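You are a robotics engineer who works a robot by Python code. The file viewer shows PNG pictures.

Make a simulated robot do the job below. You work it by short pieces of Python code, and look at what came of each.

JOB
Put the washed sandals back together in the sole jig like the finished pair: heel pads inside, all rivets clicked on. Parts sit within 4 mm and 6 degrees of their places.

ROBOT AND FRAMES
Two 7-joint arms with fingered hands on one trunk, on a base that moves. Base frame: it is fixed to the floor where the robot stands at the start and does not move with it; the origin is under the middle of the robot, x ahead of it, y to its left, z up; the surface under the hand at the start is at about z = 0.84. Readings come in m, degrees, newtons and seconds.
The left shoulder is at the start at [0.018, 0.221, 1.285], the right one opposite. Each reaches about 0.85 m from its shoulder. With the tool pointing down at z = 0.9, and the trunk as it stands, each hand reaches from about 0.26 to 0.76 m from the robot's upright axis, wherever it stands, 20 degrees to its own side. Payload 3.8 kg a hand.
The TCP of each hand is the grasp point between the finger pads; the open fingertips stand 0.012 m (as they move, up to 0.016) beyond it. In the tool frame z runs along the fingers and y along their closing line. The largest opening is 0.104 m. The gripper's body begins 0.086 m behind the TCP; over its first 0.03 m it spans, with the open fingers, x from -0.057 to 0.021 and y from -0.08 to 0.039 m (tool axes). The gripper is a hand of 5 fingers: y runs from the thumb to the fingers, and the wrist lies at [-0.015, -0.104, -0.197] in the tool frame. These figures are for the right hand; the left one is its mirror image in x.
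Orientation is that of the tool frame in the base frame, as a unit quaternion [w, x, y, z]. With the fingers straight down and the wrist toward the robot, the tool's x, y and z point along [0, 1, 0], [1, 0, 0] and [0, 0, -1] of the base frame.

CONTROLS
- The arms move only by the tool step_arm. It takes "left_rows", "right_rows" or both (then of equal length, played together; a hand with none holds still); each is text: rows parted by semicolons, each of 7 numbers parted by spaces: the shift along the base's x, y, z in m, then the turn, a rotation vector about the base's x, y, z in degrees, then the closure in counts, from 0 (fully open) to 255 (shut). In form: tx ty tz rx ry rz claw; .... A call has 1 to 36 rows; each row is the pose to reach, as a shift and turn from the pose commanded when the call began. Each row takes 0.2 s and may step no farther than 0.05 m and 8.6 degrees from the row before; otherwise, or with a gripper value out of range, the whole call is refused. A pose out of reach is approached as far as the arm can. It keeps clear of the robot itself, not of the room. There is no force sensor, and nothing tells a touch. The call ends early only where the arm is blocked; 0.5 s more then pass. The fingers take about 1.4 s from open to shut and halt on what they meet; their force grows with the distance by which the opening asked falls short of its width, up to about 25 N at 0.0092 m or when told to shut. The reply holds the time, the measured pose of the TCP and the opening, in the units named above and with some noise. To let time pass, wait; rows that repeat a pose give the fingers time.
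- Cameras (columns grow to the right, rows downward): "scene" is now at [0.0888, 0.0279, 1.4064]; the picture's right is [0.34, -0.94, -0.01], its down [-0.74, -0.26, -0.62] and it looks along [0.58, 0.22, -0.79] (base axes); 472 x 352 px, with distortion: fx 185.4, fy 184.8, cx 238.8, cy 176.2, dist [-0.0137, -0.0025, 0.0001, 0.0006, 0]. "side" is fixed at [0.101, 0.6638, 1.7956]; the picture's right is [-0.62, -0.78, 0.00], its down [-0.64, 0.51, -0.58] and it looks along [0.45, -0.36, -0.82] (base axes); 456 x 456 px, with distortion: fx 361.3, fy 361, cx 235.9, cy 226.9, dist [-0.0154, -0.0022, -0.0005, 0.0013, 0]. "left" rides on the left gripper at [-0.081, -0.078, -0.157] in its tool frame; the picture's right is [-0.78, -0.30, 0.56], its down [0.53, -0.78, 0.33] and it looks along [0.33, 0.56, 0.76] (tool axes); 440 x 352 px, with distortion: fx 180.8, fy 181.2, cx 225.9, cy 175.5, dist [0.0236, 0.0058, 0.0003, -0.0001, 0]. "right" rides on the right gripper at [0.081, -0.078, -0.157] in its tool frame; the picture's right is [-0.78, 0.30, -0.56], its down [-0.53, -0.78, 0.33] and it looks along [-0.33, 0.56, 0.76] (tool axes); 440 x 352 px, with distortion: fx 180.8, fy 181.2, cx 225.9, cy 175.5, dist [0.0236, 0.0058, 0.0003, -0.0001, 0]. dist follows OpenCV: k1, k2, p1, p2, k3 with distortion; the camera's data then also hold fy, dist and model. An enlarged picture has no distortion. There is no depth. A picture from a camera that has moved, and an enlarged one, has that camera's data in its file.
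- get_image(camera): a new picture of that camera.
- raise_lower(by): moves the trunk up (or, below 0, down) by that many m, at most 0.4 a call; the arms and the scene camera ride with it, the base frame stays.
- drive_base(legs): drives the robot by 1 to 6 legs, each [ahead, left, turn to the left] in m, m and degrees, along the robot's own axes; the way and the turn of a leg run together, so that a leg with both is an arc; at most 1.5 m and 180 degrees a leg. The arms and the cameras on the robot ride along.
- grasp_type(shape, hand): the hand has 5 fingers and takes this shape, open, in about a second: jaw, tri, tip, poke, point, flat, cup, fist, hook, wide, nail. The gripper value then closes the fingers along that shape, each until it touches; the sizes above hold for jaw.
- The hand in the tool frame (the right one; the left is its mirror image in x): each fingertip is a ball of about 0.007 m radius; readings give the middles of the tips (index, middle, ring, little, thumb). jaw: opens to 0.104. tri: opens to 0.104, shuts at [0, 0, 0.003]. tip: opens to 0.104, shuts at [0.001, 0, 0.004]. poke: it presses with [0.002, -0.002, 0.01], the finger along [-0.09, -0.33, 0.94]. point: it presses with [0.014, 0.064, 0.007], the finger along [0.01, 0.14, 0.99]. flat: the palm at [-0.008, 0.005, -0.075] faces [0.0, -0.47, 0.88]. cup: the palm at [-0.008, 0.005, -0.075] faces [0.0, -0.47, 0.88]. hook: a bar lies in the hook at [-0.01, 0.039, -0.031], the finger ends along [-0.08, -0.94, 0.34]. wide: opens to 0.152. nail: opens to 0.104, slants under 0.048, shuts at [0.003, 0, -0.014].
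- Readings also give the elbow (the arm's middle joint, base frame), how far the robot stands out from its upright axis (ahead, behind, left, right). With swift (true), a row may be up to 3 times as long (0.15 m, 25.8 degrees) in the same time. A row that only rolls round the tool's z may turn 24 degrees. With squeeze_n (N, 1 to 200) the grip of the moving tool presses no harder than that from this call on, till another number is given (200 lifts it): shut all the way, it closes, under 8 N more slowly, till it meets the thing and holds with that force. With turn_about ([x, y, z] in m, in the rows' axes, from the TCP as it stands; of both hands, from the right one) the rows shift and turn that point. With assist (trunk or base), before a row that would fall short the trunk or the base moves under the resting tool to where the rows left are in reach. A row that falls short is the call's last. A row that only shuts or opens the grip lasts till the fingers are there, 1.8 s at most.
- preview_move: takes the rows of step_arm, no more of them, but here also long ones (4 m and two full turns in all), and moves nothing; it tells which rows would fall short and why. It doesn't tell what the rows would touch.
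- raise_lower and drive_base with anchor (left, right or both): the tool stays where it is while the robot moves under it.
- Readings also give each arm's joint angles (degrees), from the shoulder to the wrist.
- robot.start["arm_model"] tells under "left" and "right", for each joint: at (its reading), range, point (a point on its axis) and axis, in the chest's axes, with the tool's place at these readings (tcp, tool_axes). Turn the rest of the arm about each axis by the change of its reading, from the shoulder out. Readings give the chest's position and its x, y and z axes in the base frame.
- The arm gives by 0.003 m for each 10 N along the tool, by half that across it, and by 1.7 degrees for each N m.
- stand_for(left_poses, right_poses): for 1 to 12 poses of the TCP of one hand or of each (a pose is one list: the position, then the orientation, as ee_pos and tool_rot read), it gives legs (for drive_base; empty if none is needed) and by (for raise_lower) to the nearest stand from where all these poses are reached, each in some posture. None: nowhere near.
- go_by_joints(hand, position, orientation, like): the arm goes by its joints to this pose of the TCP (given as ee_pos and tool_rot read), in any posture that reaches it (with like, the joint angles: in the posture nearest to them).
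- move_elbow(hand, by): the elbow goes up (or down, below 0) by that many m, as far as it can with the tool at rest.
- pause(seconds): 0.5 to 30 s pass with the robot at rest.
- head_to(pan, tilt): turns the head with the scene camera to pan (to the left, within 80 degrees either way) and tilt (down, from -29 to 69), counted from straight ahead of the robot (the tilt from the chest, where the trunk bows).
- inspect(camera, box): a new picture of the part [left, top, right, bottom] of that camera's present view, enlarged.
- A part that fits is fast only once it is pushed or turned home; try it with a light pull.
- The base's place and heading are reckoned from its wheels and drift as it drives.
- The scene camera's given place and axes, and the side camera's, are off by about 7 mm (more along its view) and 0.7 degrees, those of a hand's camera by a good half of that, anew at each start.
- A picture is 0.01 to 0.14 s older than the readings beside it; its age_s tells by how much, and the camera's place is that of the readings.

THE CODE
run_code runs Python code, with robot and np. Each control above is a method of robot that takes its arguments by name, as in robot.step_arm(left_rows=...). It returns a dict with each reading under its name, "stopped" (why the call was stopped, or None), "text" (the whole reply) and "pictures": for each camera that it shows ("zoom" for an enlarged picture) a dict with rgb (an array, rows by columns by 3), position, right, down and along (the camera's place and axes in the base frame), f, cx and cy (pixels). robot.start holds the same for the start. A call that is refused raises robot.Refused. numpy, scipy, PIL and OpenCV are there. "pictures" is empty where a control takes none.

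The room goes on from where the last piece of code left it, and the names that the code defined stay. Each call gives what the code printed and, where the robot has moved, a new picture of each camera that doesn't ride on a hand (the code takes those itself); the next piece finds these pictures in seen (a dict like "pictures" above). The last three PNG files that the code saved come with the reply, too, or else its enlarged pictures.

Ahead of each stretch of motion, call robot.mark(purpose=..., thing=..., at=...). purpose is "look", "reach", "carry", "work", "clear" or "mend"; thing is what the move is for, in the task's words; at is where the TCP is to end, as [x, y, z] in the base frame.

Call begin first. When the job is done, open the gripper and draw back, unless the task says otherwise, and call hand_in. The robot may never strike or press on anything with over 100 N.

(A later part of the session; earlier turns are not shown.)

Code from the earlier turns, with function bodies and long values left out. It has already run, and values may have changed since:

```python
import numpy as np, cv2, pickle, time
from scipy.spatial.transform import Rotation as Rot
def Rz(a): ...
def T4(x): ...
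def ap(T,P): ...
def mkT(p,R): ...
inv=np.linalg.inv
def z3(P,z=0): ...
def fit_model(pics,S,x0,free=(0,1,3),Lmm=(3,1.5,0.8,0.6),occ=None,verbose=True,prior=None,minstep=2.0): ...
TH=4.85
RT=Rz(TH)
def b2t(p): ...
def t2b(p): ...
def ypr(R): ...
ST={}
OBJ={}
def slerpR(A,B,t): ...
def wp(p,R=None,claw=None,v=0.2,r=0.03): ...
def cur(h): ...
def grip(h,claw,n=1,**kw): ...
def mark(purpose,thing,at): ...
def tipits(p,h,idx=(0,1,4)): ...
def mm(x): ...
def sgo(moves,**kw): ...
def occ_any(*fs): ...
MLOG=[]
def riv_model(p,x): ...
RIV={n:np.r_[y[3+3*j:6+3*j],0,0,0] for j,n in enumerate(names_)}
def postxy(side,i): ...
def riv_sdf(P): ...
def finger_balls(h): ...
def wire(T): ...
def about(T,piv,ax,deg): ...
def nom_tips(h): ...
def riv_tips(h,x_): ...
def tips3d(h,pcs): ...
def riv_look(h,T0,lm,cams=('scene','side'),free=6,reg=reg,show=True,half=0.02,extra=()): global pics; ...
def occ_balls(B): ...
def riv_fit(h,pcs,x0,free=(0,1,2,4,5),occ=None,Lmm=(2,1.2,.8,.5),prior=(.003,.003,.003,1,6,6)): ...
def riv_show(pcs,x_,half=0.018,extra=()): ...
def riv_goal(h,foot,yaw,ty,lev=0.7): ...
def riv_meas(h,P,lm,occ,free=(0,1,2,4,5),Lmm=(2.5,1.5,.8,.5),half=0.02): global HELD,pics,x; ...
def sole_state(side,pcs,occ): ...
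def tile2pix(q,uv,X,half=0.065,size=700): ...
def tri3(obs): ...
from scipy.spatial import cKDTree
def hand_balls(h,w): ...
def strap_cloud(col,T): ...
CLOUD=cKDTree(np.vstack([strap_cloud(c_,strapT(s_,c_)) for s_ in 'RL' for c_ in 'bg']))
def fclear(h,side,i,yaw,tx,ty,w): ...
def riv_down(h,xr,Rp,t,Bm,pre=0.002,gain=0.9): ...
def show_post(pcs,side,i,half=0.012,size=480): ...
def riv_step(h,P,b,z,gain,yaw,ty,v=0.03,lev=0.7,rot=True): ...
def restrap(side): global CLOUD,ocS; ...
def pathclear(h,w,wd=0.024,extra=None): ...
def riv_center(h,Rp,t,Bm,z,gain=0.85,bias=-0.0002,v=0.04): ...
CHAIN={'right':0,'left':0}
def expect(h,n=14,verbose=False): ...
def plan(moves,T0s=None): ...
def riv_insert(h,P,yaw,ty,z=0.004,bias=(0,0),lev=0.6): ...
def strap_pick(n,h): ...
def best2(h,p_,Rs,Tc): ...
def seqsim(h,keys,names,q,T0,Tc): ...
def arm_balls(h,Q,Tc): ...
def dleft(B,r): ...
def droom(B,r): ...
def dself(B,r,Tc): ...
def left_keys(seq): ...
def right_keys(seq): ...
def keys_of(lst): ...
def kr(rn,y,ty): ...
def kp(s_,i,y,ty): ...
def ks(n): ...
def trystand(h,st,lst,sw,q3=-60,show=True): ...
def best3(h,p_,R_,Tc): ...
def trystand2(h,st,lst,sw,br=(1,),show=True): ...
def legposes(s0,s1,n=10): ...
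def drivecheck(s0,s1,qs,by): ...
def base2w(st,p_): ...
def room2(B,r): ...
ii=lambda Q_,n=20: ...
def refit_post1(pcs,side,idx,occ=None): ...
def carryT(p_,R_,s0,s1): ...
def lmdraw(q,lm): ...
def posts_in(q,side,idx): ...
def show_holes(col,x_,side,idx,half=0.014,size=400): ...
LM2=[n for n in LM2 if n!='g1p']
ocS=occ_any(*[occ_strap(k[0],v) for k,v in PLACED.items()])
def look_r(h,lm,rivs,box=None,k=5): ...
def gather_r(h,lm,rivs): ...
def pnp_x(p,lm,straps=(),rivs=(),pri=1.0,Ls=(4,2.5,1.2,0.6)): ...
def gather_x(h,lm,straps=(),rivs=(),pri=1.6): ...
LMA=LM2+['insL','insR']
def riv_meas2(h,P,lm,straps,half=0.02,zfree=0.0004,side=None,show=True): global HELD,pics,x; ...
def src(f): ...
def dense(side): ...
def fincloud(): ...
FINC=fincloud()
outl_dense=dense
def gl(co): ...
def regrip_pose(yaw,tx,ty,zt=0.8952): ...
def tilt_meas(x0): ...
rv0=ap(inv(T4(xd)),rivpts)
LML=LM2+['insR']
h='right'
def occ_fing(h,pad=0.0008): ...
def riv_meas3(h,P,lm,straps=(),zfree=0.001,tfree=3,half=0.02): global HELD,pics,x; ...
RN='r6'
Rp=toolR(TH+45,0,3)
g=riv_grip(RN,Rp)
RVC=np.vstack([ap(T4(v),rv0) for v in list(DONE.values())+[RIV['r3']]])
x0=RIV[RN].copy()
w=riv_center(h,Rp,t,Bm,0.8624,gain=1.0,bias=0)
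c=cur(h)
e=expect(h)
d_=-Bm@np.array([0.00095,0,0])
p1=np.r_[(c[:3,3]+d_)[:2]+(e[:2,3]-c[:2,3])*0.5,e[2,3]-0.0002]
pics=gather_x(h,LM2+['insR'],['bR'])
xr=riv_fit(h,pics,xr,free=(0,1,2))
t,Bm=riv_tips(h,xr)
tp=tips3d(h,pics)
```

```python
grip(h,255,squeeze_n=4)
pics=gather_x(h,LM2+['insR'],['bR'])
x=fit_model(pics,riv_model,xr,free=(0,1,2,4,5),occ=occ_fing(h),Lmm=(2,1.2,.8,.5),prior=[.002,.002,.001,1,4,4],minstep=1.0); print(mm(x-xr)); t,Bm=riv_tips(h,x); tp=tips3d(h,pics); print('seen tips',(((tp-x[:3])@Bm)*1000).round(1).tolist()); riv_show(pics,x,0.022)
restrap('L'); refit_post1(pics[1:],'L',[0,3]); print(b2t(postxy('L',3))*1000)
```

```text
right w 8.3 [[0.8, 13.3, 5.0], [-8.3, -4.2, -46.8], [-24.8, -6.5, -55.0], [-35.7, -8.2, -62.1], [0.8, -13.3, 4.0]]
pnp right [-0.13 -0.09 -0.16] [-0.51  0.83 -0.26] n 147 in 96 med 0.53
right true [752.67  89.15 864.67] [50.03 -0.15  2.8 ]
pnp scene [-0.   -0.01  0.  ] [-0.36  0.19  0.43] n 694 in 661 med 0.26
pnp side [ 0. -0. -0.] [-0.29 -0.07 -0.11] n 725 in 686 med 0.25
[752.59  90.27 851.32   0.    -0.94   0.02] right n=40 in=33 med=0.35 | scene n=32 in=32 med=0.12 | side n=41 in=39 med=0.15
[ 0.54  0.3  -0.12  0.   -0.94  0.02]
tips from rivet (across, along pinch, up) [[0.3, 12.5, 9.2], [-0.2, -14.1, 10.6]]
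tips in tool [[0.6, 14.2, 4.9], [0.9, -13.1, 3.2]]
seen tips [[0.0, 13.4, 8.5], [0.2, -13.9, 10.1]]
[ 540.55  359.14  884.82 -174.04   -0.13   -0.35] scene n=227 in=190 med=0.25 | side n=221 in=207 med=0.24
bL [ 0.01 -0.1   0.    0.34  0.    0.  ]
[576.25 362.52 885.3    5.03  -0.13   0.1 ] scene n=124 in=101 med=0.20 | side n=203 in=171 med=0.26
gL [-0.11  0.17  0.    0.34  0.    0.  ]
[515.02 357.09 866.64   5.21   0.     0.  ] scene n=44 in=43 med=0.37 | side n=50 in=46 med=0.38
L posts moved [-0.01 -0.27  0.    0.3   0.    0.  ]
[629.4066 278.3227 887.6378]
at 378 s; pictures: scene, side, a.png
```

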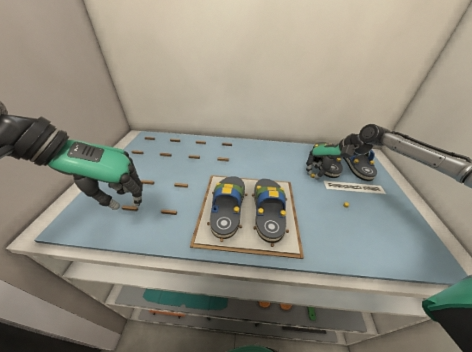

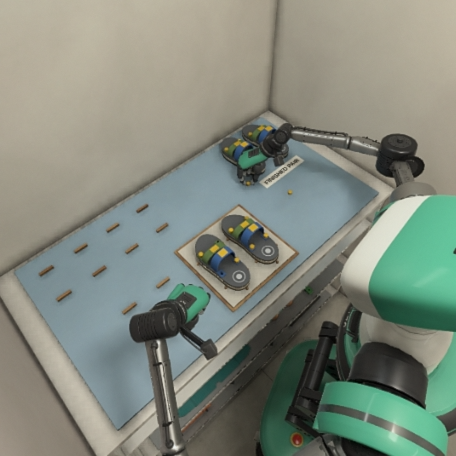

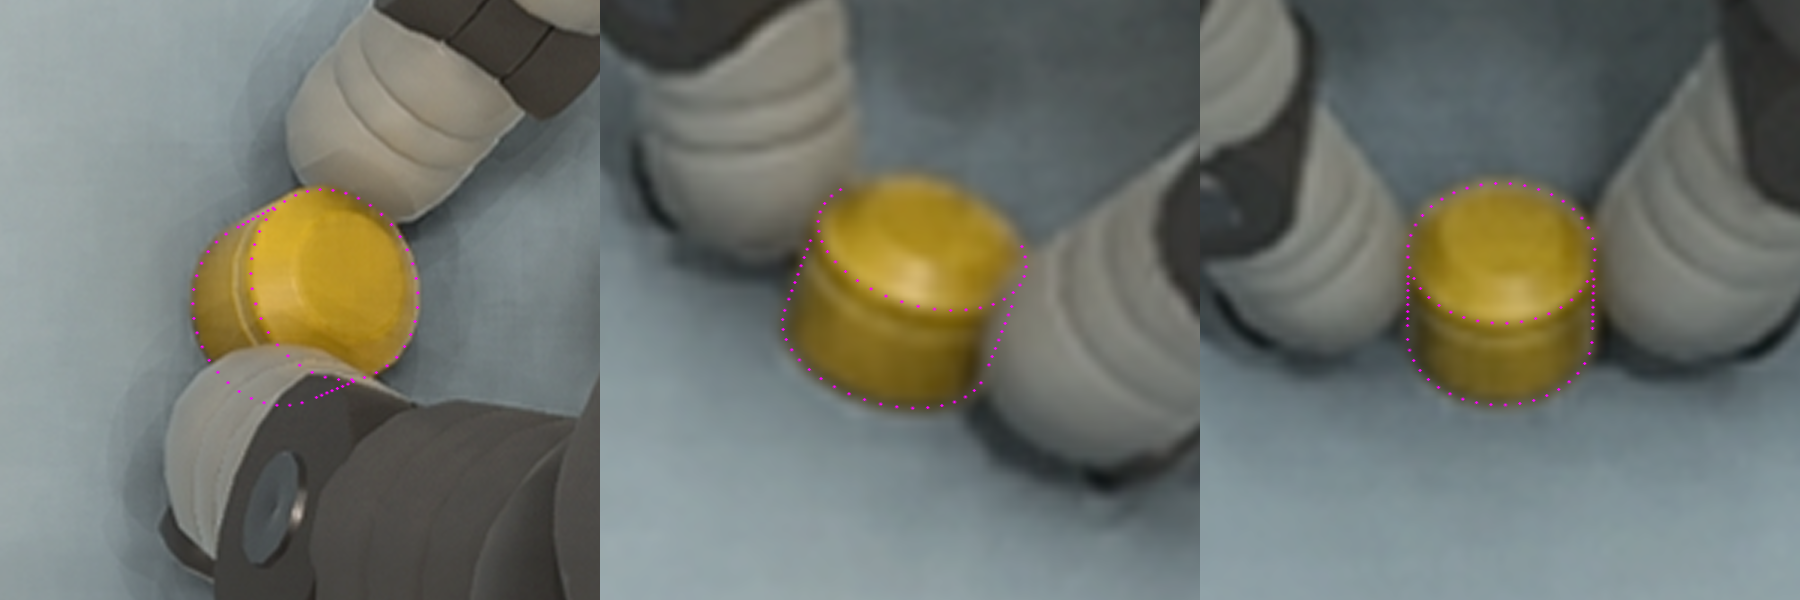

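```python
e=expect(h)
sgo({h:[wp(e[:3,3]+[0,0,0.0017],None,None,v=0.01)]},hold=2)
print(np.array(ST[h+'_fingertips'])[[0,1,4]]*1000)
pics=gather_x(h,LM2+['insR'],['bR']); x_=x.copy()
x=fit_model(pics,riv_model,x_,free=(0,1,2,4,5),occ=occ_fing(h),Lmm=(2,1.2,.8,.5),prior=[.002,.002,.001,1,4,4],minstep=1.0); print(mm(x-x_)); t,Bm=riv_tips(h,x); tp=tips3d(h,pics); print('seen tips',(((tp-x[:3])@Bm)*1000).round(1).tolist()); riv_show(pics,x,0.022)
```

```text
sim right 2 rows q [ 64.  77. -63.  82. 102. -49. -27.] sw 85 cl min 0.093 end 0.093 jm min 62 end 62 d 0.508
right 4 rows; off [-1.4 -1.4 -2.6] [-0.16  0.24  0.1 ]
right p [748.8  72.8 863.5] ypr [48.95 -0.07  2.94] w 10.0 tip q [ 64.  77. -63.  81. 102. -50. -27.] E [ 0.385 -0.19   1.105] cl 0.086
t 379.0 base [0.0638, 0.2407, 25.7] chest [0.0732, 0.2429, 1.1503] out [0.598, 0.372, 0.512, 0.562]
[[  0.9  12.2   3.7]
 [ -9.5  -3.3 -53.3]
 [  0.8 -13.3   4. ]]
pnp right [-0.06 -0.01 -0.08] [0.37 1.62 0.67] n 133 in 84 med 0.61
right true [752.47  88.86 864.17] [50.08  0.    2.89]
pnp scene [ 0. -0.  0.] [-0.45  0.25  0.41] n 685 in 644 med 0.26
pnp side [ 0. -0. -0.] [-0.3  -0.07 -0.1 ] n 724 in 685 med 0.25
[751.6   89.64 851.59   0.    -0.38   0.17] right n=37 in=30 med=0.31 | scene n=31 in=31 med=0.13 | side n=38 in=37 med=0.11
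[-0.99 -0.64  0.27  0.    0.56  0.15]
tips from rivet (across, along pinch, up) [[-0.1, 12.2, 8.4], [-0.5, -13.3, 9.9]]
tips in tool [[1.7, 12.2, 3.7], [0.9, -12.7, 2.7]]
seen tips [[0.7, 12.1, 9.0], [-0.1, -12.7, 9.9]]
at 379 s; pictures: scene, side, a.png
```

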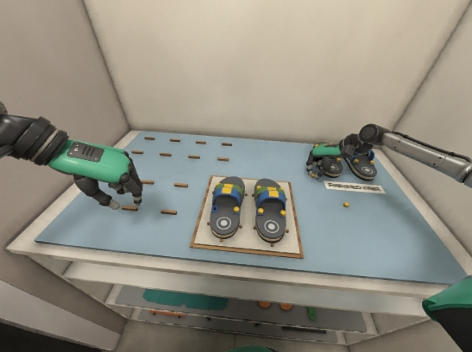

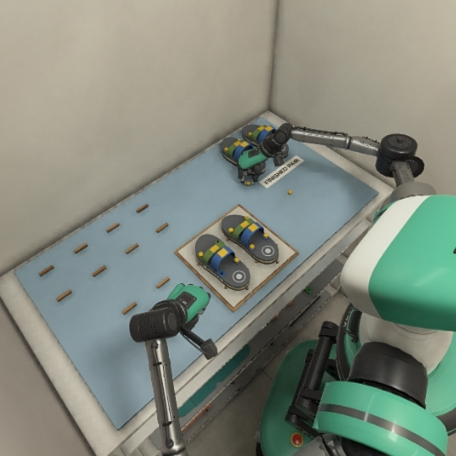

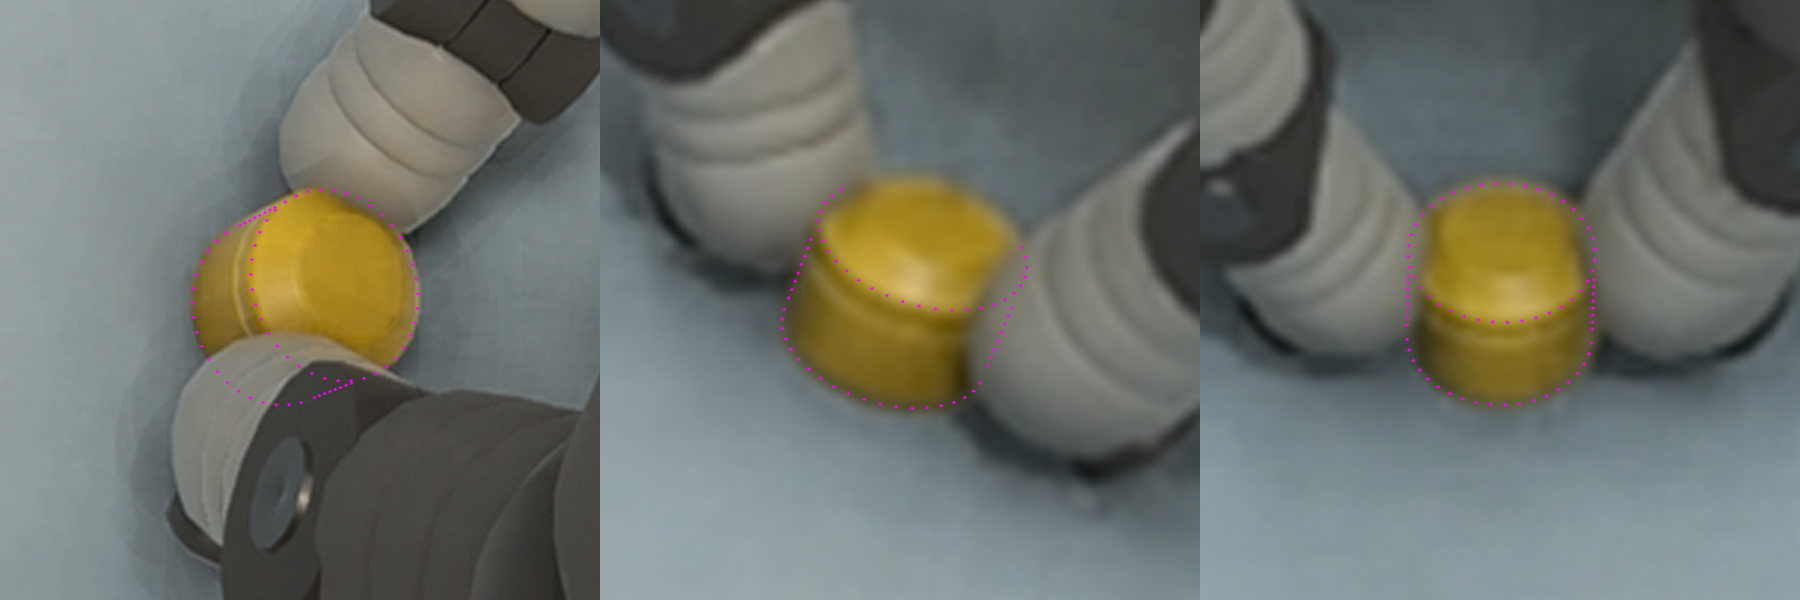

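```python
HELD=inv(cur(h))@T4(x); SIDE,PI,YAW,TY='L',3,TH+83,3; P=postxy(SIDE,PI); c=cur(h)
p1,R1=riv_goal(h,P+[0,0,0.0130],YAW,TY,lev=0.2); print(ypr(R1)-[TH,0,0])
w=[wp(c[:3,3]+[0,0,0.007],None,None,v=0.025,r=0.002),wp(t2b([0.754,0.05,0.897]),slerpR(c[:3,:3],R1,0.08),None,v=0.09,r=0.02),wp(t2b([0.735,0.235,0.915]),slerpR(c[:3,:3],R1,0.8),None,v=0.17,r=0.05),wp(p1+t2b([0.035,0,0.012]),R1,None,v=0.14,r=0.025),wp(p1+t2b([0.002,0,0.006]),R1,None,v=0.08,r=0.004),wp(p1,R1,None,v=0.04)]
pathclear(h,w,0.012,np.vstack([FINC,RVC]))
pl=plan({h:w})[h][1]
SOLE=cKDTree(np.vstack([ap(T4(OBJ['ins'+s_]['x']),z3(o.mean(0)+(o-o.mean(0))*f,0)) for s_ in 'RL' for o in [outl_dense(s_)[::4]] for f in(1,.85,.7,.55,.4,.2)]+[RVC]))
print('rivet clear',[round(float(min(SOLE.query(ap(mkT(r_[0],r_[1])@HELD,rv0))[0].min(),CLOUD.query(ap(mkT(r_[0],r_[1])@HELD,rv0))[0].min())*1000)) for r_ in pl])
mark('carry','rivet',riv_goal(h,P,YAW,TY,0.2)[0]); CHAIN[h]=0
sgo({h:w})
print(np.array(ST[h+'_fingertips'])[[0,1,4]]*1000)
b=riv_meas3(h,P,LMA,zfree=0.002,tfree=3)
```

```text
[83.0021 -0.079   3.    ]
clear [25.5, 28.6, 42.0, 57.6, 80.5, 89.2, 69.2, 53.4, 43.3, 37.9, 35.7, 27.8, 29.4, 26.5, 13.3, 8.5, 8.0]
[[758, 25, 866], [757, 25, 870], [756, 33, 880], [754, 47, 892], [752, 72, 899], [748, 104, 902], [745, 136, 905], [742, 168, 909], [738, 200, 912], [727, 228, 915], [710, 250, 919], [688, 264, 922], [668, 275, 924], [651, 278, 923], [636, 278, 920], [631, 278, 915], [631, 278, 913]]
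rivet clear [134, 134, 138, 136, 115, 90, 68, 52, 44, 41, 40, 27, 26, 25, 12, 7, 7]
sim right 17 rows q [ 74.  57. -65.  99.  95. -63. -24.] sw 76 cl min 0.092 end 0.116 jm min 45 end 45 d 0.448
right 17 rows; off [ 0.5 -0.3 -1.3] [-0.13  0.35  0.01]
right p [606.4 316.9 911.7] ypr [86.72 -0.03  3.35] w 7.6 tip q [ 72.  56. -64.  98.  95. -63. -25.] E [ 0.448 -0.11   1.08 ] cl 0.137
t 382.7 base [0.0638, 0.2407, 25.7] chest [0.0724, 0.2426, 1.1539] out [0.595, 0.373, 0.512, 0.525]
[[  0.9  12.2   3.7]
 [ -8.4  -3.2 -54.7]
 [  1.9 -12.3   3.7]]
pnp right [-0.02  0.03  0.05] [0.49 0.38 0.8 ] n 355 in 307 med 0.34
right true [605.71 329.05 912.5 ] [87.76 -0.05  3.34]
pnp scene [ 0.01 -0.01  0.01] [-0.42  0.03  0.44] n 628 in 601 med 0.21
pnp side [ 0.01 -0.   -0.01] [-0.38 -0.07 -0.12] n 699 in 654 med 0.26
[604.38 330.24 898.49  37.68   2.87  -2.55] right n=31 in=27 med=0.18 | scene n=27 in=18 med=0.15 | side n=35 in=26 med=0.44
in hand change [-0.07  1.09 -1.44  0.    2.91 -3.03] predicted foot [ 0.71 -1.45 12.29]
foot from seat (u,v,z) [ 0.73 -0.37 10.85] axis [-0.6 -3.8]
now off its mean by [ 0.8 -1.2 -0.7] n 14
tips from rivet (across, along pinch, up) [[-0.2, 11.1, 9.9], [-0.7, -13.4, 11.3]]
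at 383 s; pictures: scene, side, a.png
```

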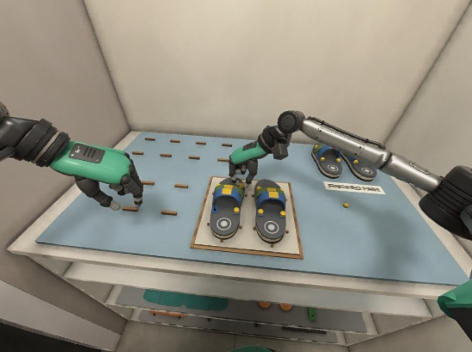

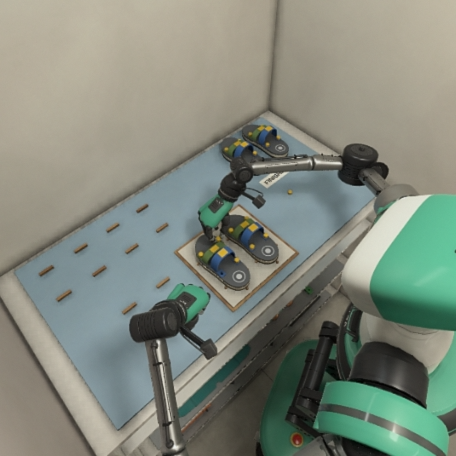

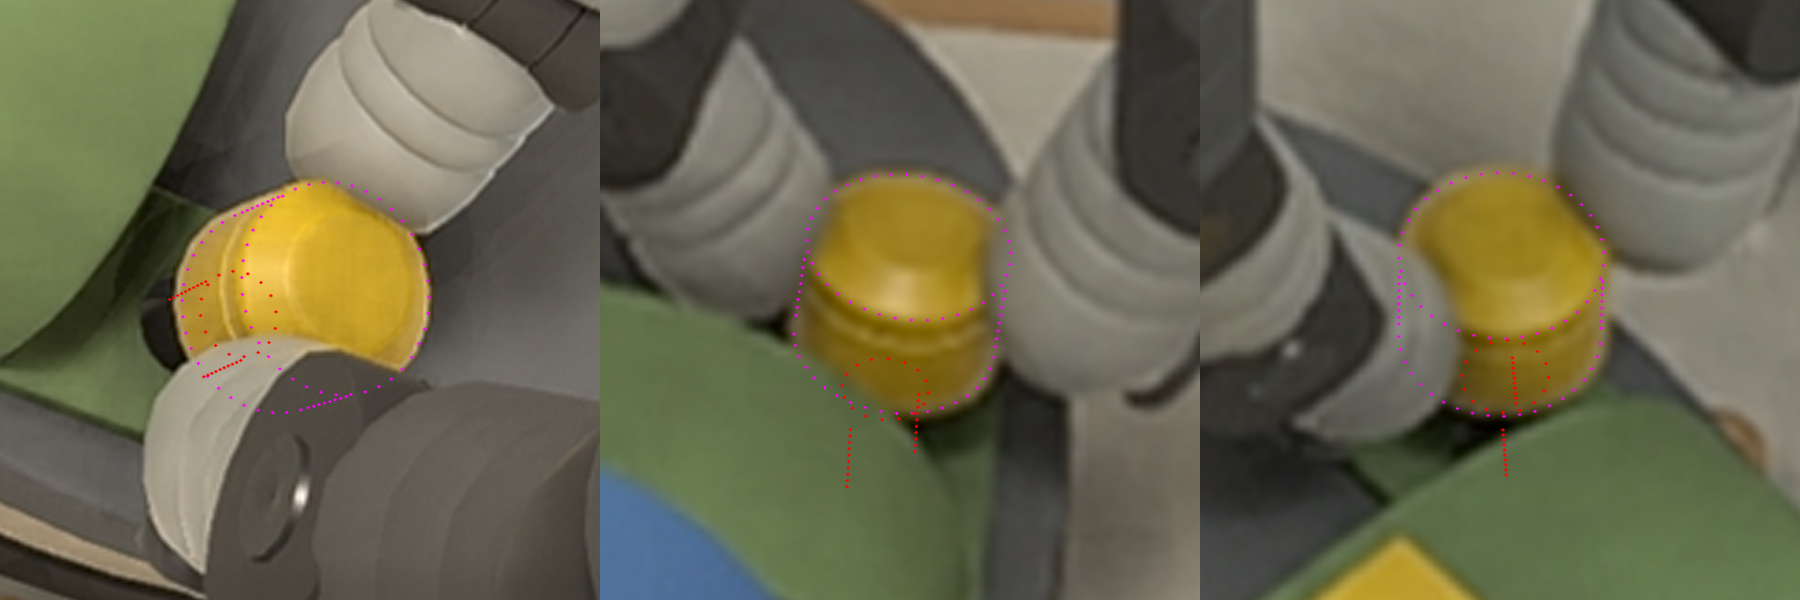

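```python
Rn=Rot.from_rotvec(np.radians(t2b([2.4,-0.5,0]))).as_matrix()@Rz(x[3]); HELD=inv(cur(h))@mkT(P+t2b([0.0006,-0.0005,0.0111]),Rn)
e=expect(h); p1,R1=riv_goal(h,P+[0,0,0.0104],YAW,TY,0.75); print(ypr(R1)-[TH,0,0],(p1-cur(h)[:3,3])@RT*1000)
p1=p1-(cur(h)[:3,3]-e[:3,3])*0.55
sgo({h:[wp(p1,R1,None,v=0.02)]}); CHAIN[h]=len(MLOG)-2
b=riv_meas3(h,P,LMA,tfree=1.5)
```

```text
[82.953   1.7949  3.4035] [-0.5286  0.9406 -0.677 ]
sim right 2 rows q [ 73.  55. -65.  98.  94. -65. -24.] sw 75 cl min 0.117 end 0.117 jm min 46 end 46 d 0.453
right 2 rows; off [ 0.8 -2.6 -0.1] [ 0.2  -0.47 -0.08]
right p [606.1 315.9 911.2] ypr [86.68  1.6   2.95] w 7.6 tip q [ 73.  56. -64.  98.  94. -65. -24.] E [ 0.454 -0.106  1.082] cl 0.138
t 383.4 base [0.0638, 0.2407, 25.7] chest [0.0722, 0.2426, 1.1539] out [0.595, 0.372, 0.512, 0.522]
pnp right [0.14 0.04 0.15] [0.34 1.26 0.11] n 354 in 306 med 0.34
right true [605.08 329.4  911.45] [87.72  1.42  3.04]
pnp scene [ 0.01 -0.02  0.01] [-0.42  0.01  0.4 ] n 639 in 612 med 0.20
pnp side [ 0.01 -0.01 -0.01] [-0.4  -0.08 -0.11] n 692 in 650 med 0.25
[603.9  330.32 897.17  37.69   1.35  -1.88] right n=31 in=26 med=0.23 | scene n=24 in=16 med=0.16 | side n=34 in=29 med=0.40
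in hand change [ 0.22  0.23 -0.49  0.    0.92 -0.88] predicted foot [ 0.02 -0.45 10.02]
foot from seat (u,v,z) [ 0.26 -0.24  9.53] axis [-0.8 -2.2]
now off its mean by [-0.1  0.  -0. ] n 2
tips from rivet (across, along pinch, up) [[-0.1, 11.2, 9.8], [-0.6, -13.2, 11.9]]
at 383 s; pictures: scene, side, a.png
```

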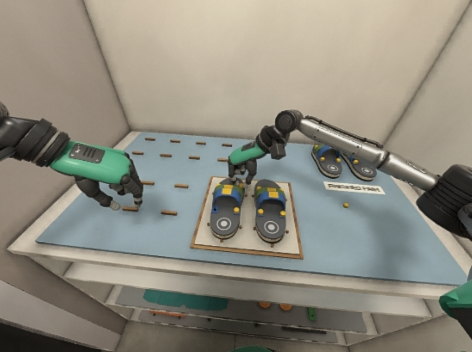

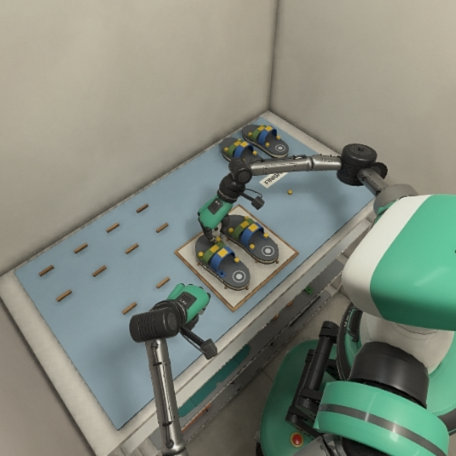

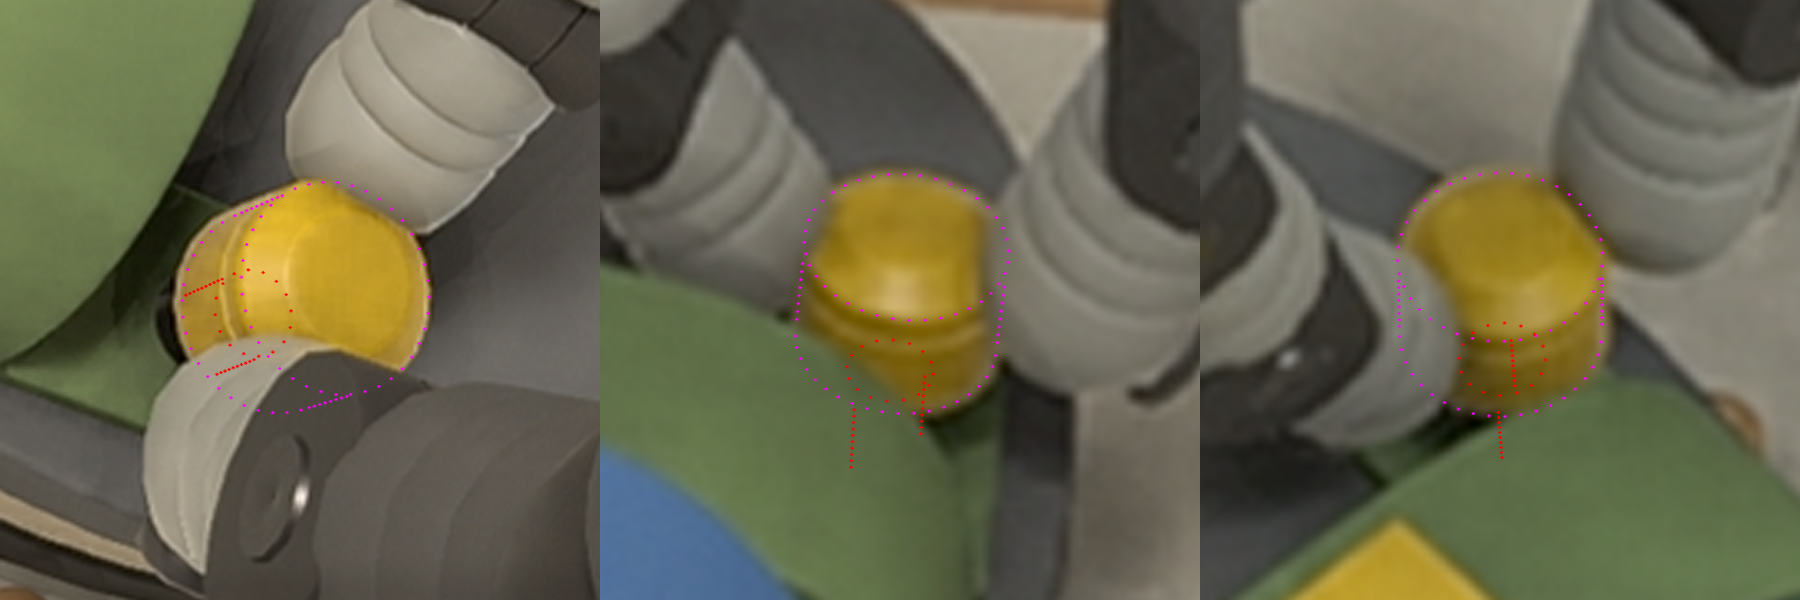

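```python
c=cur(h); p1=c[:3,3]+t2b([-0.00025,0.00035,-0.0002])
sgo({h:[wp(p1,None,None,v=0.012,r=0.0003),wp(p1-[0,0,0.0056],None,None,v=0.014)]})
print(np.array(ST[h+'_fingertips'])[[0,1,4]]*1000)
b=riv_meas3(h,P,LMA,zfree=0.002,tfree=4)
```

```text
sim right 5 rows q [ 73.  56. -65.  98.  93. -64. -24.] sw 76 cl min 0.115 end 0.115 jm min 46 end 46 d 0.452
right 5 rows; off [-0.4  2.3  1.9] [ 0.09  0.11 -0.05]
right p [605.5 318.5 907.3] ypr [86.64  1.51  3.06] w 5.6 tip q [ 73.  55. -65.  98.  93. -64. -24.] E [ 0.452 -0.104  1.078] cl 0.136
t 384.5 base [0.0638, 0.2407, 25.7] chest [0.0722, 0.2424, 1.1539] out [0.595, 0.372, 0.512, 0.522]
[[  0.1  12.5   5.1]
 [ -8.4  -3.2 -54.7]
 [  1.4 -11.8   3.3]]
pnp right [0.07 0.02 0.04] [ 0.47  0.08 -0.23] n 344 in 294 med 0.36
right true [604.6  330.58 907.13] [87.73  1.44  3.09]
pnp scene [0.   0.   0.02] [-0.48  0.18  0.44] n 609 in 585 med 0.20
pnp side [ 0.01 -0.01 -0.01] [-0.4  -0.07 -0.12] n 704 in 659 med 0.26
[604.16 331.33 892.65  37.7   -3.31  -2.36] right n=29 in=24 med=0.25 | scene n=14 in=11 med=0.25 | side n=26 in=25 med=0.26
in hand change [ 0.75 -0.17 -0.2   0.   -4.68 -0.53] predicted foot [-0.12  0.97  5.21]
foot from seat (u,v,z) [0.61 0.74 5.01] axis [-3.8  1.5]
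now off its mean by [-0.1  0.6  1.2] n 3
tips from rivet (across, along pinch, up) [[0.7, 11.7, 10.0], [0.2, -12.6, 12.1]]
at 385 s; pictures: scene, side, a.png
```

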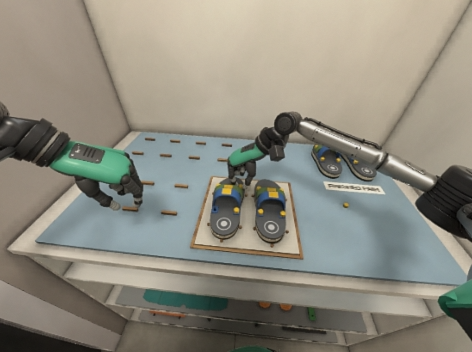

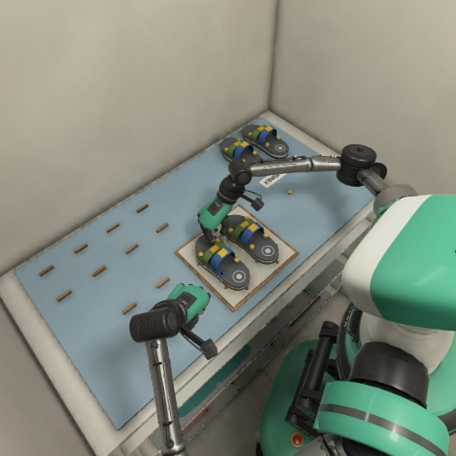

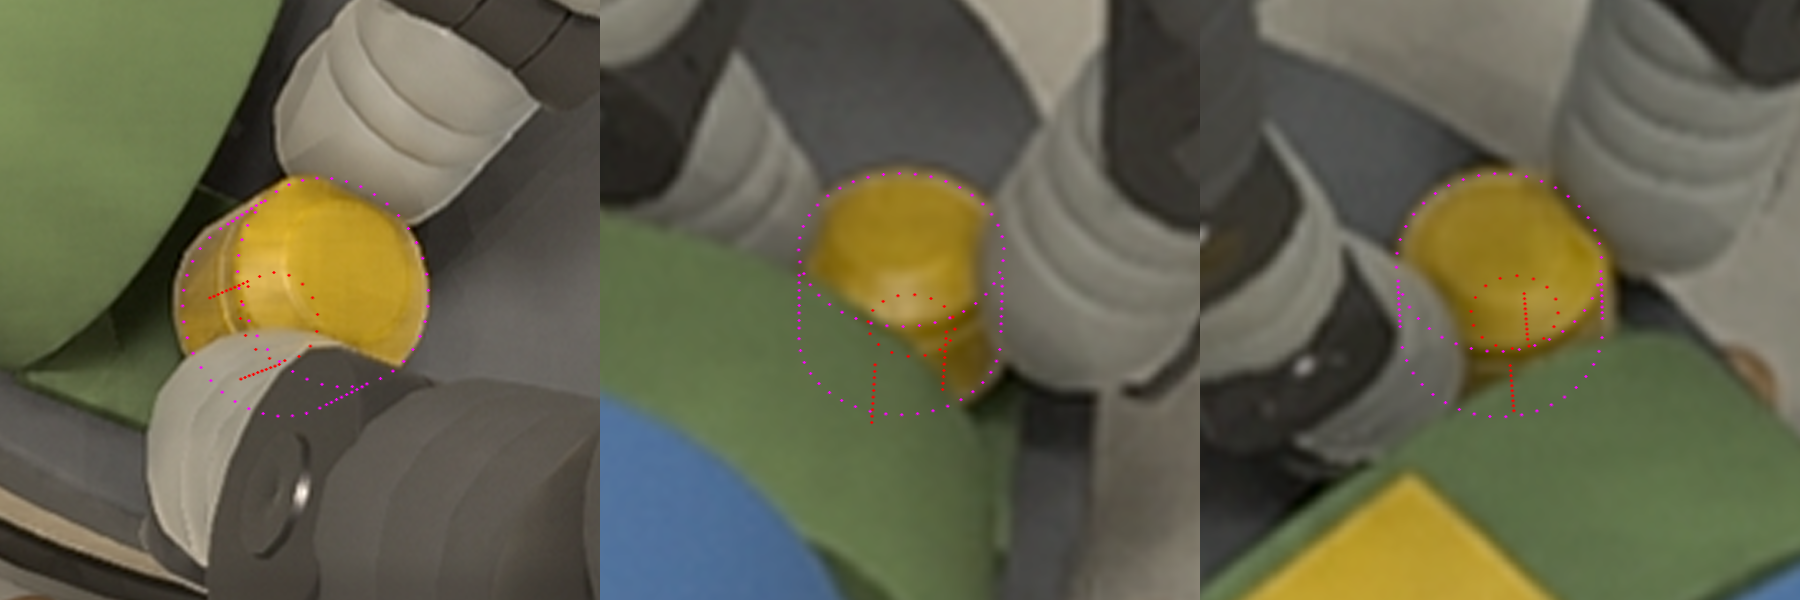

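```python
e=expect(h); c=cur(h); mark('work','rivet',e[:3,3]+[0,0,-0.005])
pxy=(c[:3,3]+t2b([0.0002,-0.0007,0]))[:2]; zs=c[2,3]-0.0052
sgo({h:[wp(np.r_[pxy,c[2,3]-0.002],None,None,v=0.015,r=0.0005),wp(np.r_[pxy,zs-0.0016],None,None,v=0.015)]})
print(np.array(ST[h+'_fingertips'])[[0,1,4]]*1000)
b=riv_meas3(h,P,LMA,zfree=0.004,tfree=3)
```

```text
sim right 4 rows q [ 72.  55. -65.  98.  93. -63. -24.] sw 76 cl min 0.113 end 0.113 jm min 46 end 46 d 0.453
right 4 rows; off [-0.6  0.1  1.7] [ 0.01 -0.03 -0.05]
right p [605.1 317.8 902.1] ypr [86.59  1.5   3.04] w 5.6 tip q [ 72.  55. -65.  98.  93. -64. -24.] E [ 0.453 -0.105  1.078] cl 0.134
t 385.6 base [0.0638, 0.2407, 25.7] chest [0.072, 0.2424, 1.1539] out [0.594, 0.373, 0.512, 0.522]
[[  0.1  12.5   5.1]
 [ -8.4  -3.2 -54.7]
 [  1.4 -11.8   3.3]]
pnp right [0.08 0.   0.01] [0.6  0.48 0.08] n 335 in 287 med 0.43
right true [604.32 330.38 902.28] [87.72  1.43  3.07]
pnp scene [0.02 0.02 0.02] [-0.42  0.3   0.25] n 607 in 581 med 0.24
pnp side [ 0.   -0.01 -0.01] [-0.37 -0.15 -0.13] n 697 in 651 med 0.26
[603.96 330.77 888.87  37.68  -4.29  -0.78] right n=30 in=26 med=0.27 | scene n=12 in=11 med=0.06 | side n=14 in=11 med=0.22
in hand change [ 0.07 -0.36  1.08  0.   -0.97  1.61] predicted foot [0.32 0.57 0.16]
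foot from seat (u,v,z) [0.35 0.2  1.24] axis [-3.   3.2]
now off its mean by [-0.4  0.3  1.3] n 4
tips from rivet (across, along pinch, up) [[0.7, 12.0, 8.9], [0.3, -12.2, 11.0]]
at 386 s; pictures: scene, side, a.png
```

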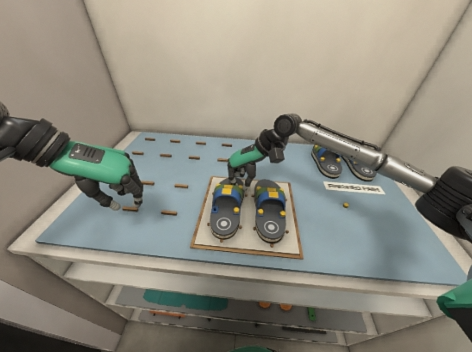

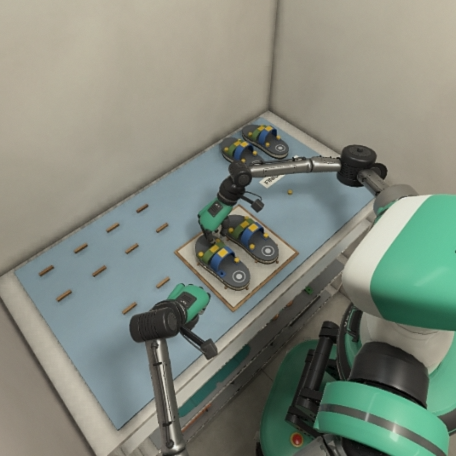

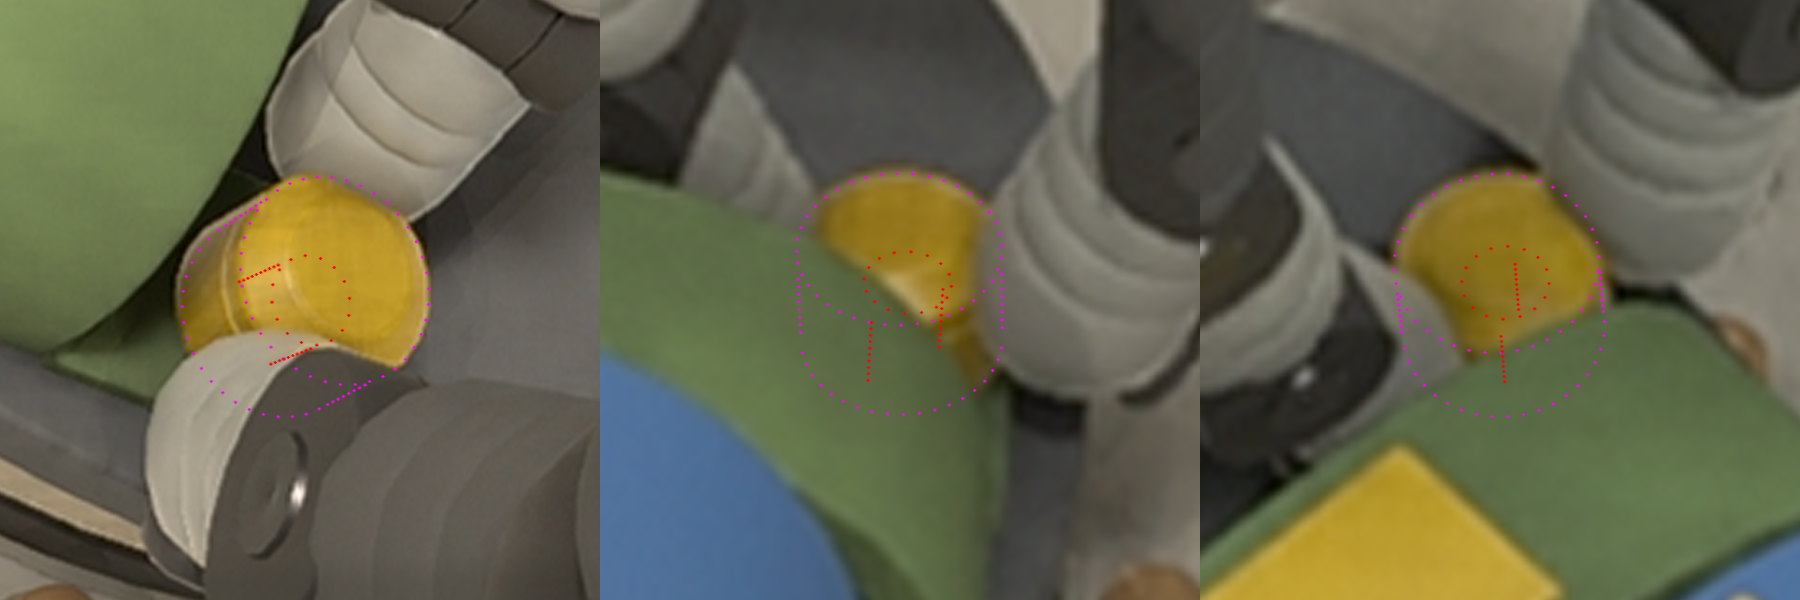

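```python
e=expect(h); c=cur(h)
sgo({h:[wp(e[:3,3]+t2b([0.0002,-0.0003,-0.0029]),None,None,v=0.015)]},squeeze_n=9)
print(np.array(ST[h+'_fingertips'])[[0,1,4]]*1000)
HELD=inv(cur(h))@mkT(P+[0,0,0.0006],Rz(x[3]))
b=riv_meas3(h,P,LMA,zfree=0.003,tfree=2); xi,d=sole_state('L',pics[1:],ocS)
```

```text
sim right 2 rows q [ 72.  55. -65.  98.  93. -63. -25.] sw 76 cl min 0.113 end 0.113 jm min 46 end 46 d 0.453
right 2 rows; off [ 0.8 -1.3  1.9] [ 0.12 -0.22  0.03]
right p [606.5 315.9 899.8] ypr [86.61  1.37  2.82] w 7.2 tip q [ 72.  55. -65.  98.  93. -63. -24.] E [ 0.452 -0.105  1.078] cl 0.134
t 386.3 base [0.0638, 0.2407, 25.7] chest [0.072, 0.2422, 1.154] out [0.594, 0.373, 0.512, 0.522]
[[  1.6  11.2   4.2]
 [ -8.8  -2.4 -58.1]
 [  1.4 -11.8   3.3]]
pnp right [ 0.08 -0.06  0.11] [-0.52  2.35  0.23] n 326 in 267 med 0.50
right true [604.46 330.28 899.95] [87.68  1.3   2.95]
pnp scene [0.02 0.02 0.02] [-0.4   0.23  0.02] n 610 in 582 med 0.24
pnp side [ 0.01 -0.01 -0.  ] [-0.37 -0.24 -0.22] n 694 in 651 med 0.26
[603.97 330.81 888.22  37.62  -1.49  -0.55] right n=26 in=24 med=0.27 | scene n=10 in=10 med=0.06 | side n=10 in=10 med=0.04
in hand change [ 1.68 -1.53 -0.05  0.   -1.55 -0.62] predicted foot [-1.17  1.9   0.63]
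foot from seat (u,v,z) [0.37 0.24 0.58] axis [-1.3  1. ]
now off its mean by [-0.4  0.3  1.2] n 5
tips from rivet (across, along pinch, up) [[0.6, 10.6, 7.3], [0.1, -12.4, 9.3]]
[514.7  356.41 884.58   5.34   0.23   0.09] scene n=177 in=171 med=0.15 | side n=187 in=181 med=0.14
insole at the posts moved [[-0.0, -0.0, 0.0], [0.1, 0.0, -0.2], [-0.0, 0.2, -0.1], [0.1, 0.2, -0.4]]
at 386 s; pictures: scene, side, a.png
```

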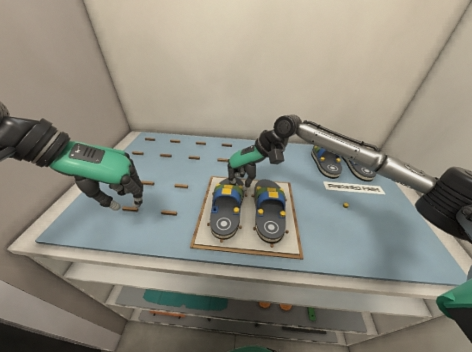

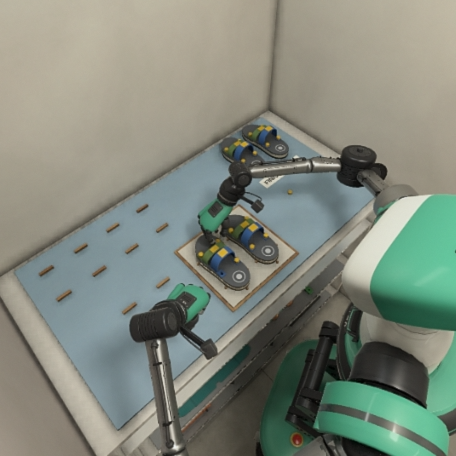

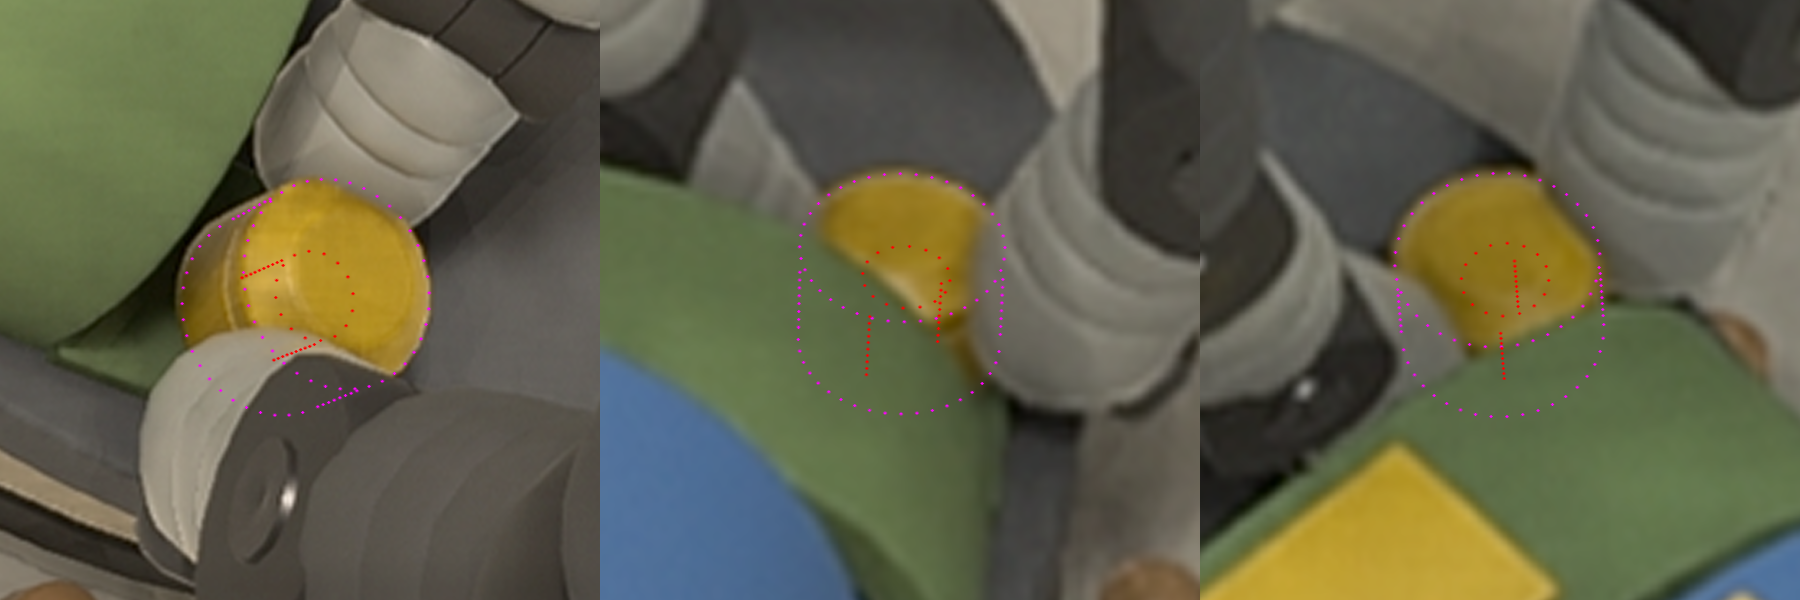

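```python
e=expect(h); d0=d.copy(); b0=b.copy(); zseat=cur(h)[2,3]
sgo({h:[wp(e[:3,3]+[0,0,0.0062],None,None,v=0.02)]},squeeze_n=6)
print(np.array(ST[h+'_fingertips'])[[0,1,4]]*1000)
pics=gather_x(h,LML,['bR']); expect(h,verbose=True); xi,d=sole_state('L',pics[1:],ocS)
x0=np.r_[P+b0+[0,0,0.002],0,0,0]; x=fit_model(pics,riv_model,x0,free=(0,1,2,4,5),occ=occ_any(ocS,occ_fing(h)),Lmm=(2,1.2,.8,.5),prior=[.001,.001,.002,1,2,2],minstep=1.0); b=x[:3]-P; riv_tips(h,x)
print('rivet rose',(b-b0)[2]*1000,'sole rose',((d-d0)[:,2]*1000).round(1)); riv_show(pics,x,0.02)
```

```text
sim right 4 rows q [ 72.  55. -65.  98.  93. -64. -24.] sw 76 cl min 0.113 end 0.115 jm min 46 end 46 d 0.452
right 4 rows; off [-0.1  3.3 -1.9] [-0.1   0.2   0.04]
right p [606.8 318.9 902.9] ypr [86.65  1.47  3.01] w 7.5 tip q [ 72.  55. -65.  98.  93. -64. -24.] E [ 0.457 -0.105  1.078] cl 0.134
t 387.3 base [0.0637, 0.2407, 25.7] chest [0.0721, 0.2426, 1.1539] out [0.595, 0.372, 0.512, 0.521]
[[  0.3  12.7   4.5]
 [ -9.2  -3.8 -58.2]
 [  1.4 -11.8   3.3]]
pnp right [ 0.05 -0.07  0.05] [-0.68  0.29  0.49] n 327 in 285 med 0.38
right true [604.54 331.11 903.29] [87.76  1.46  3.11]
pnp scene [0.   0.   0.02] [-0.38  0.25  0.55] n 628 in 592 med 0.24
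pnp side [ 0.   -0.01 -0.01] [-0.32 -0.15 -0.12] n 668 in 632 med 0.27
now off its mean by [-0.2  0.9 -0.8] n 6
[514.49 357.18 885.76   5.42  -0.94  -0.02] scene n=171 in=164 med=0.19 | side n=190 in=185 med=0.16
insole at the posts moved [[-0.3, 0.8, 0.6], [-0.1, 0.8, 1.6], [-0.3, 1.1, 0.6], [-0.1, 1.1, 1.7]]
[604.28 332.04 889.79   0.    -0.8   -2.35] right n=31 in=28 med=0.23 | scene n=13 in=13 med=0.06 | side n=19 in=13 med=0.39
tips from rivet (across, along pinch, up) [[0.8, 11.7, 9.0], [0.3, -12.8, 11.1]]
rivet rose 1.5719293247206112 sole rose [0.6 1.8 0.7 2.1]
at 387 s; pictures: scene, side, a.png
```

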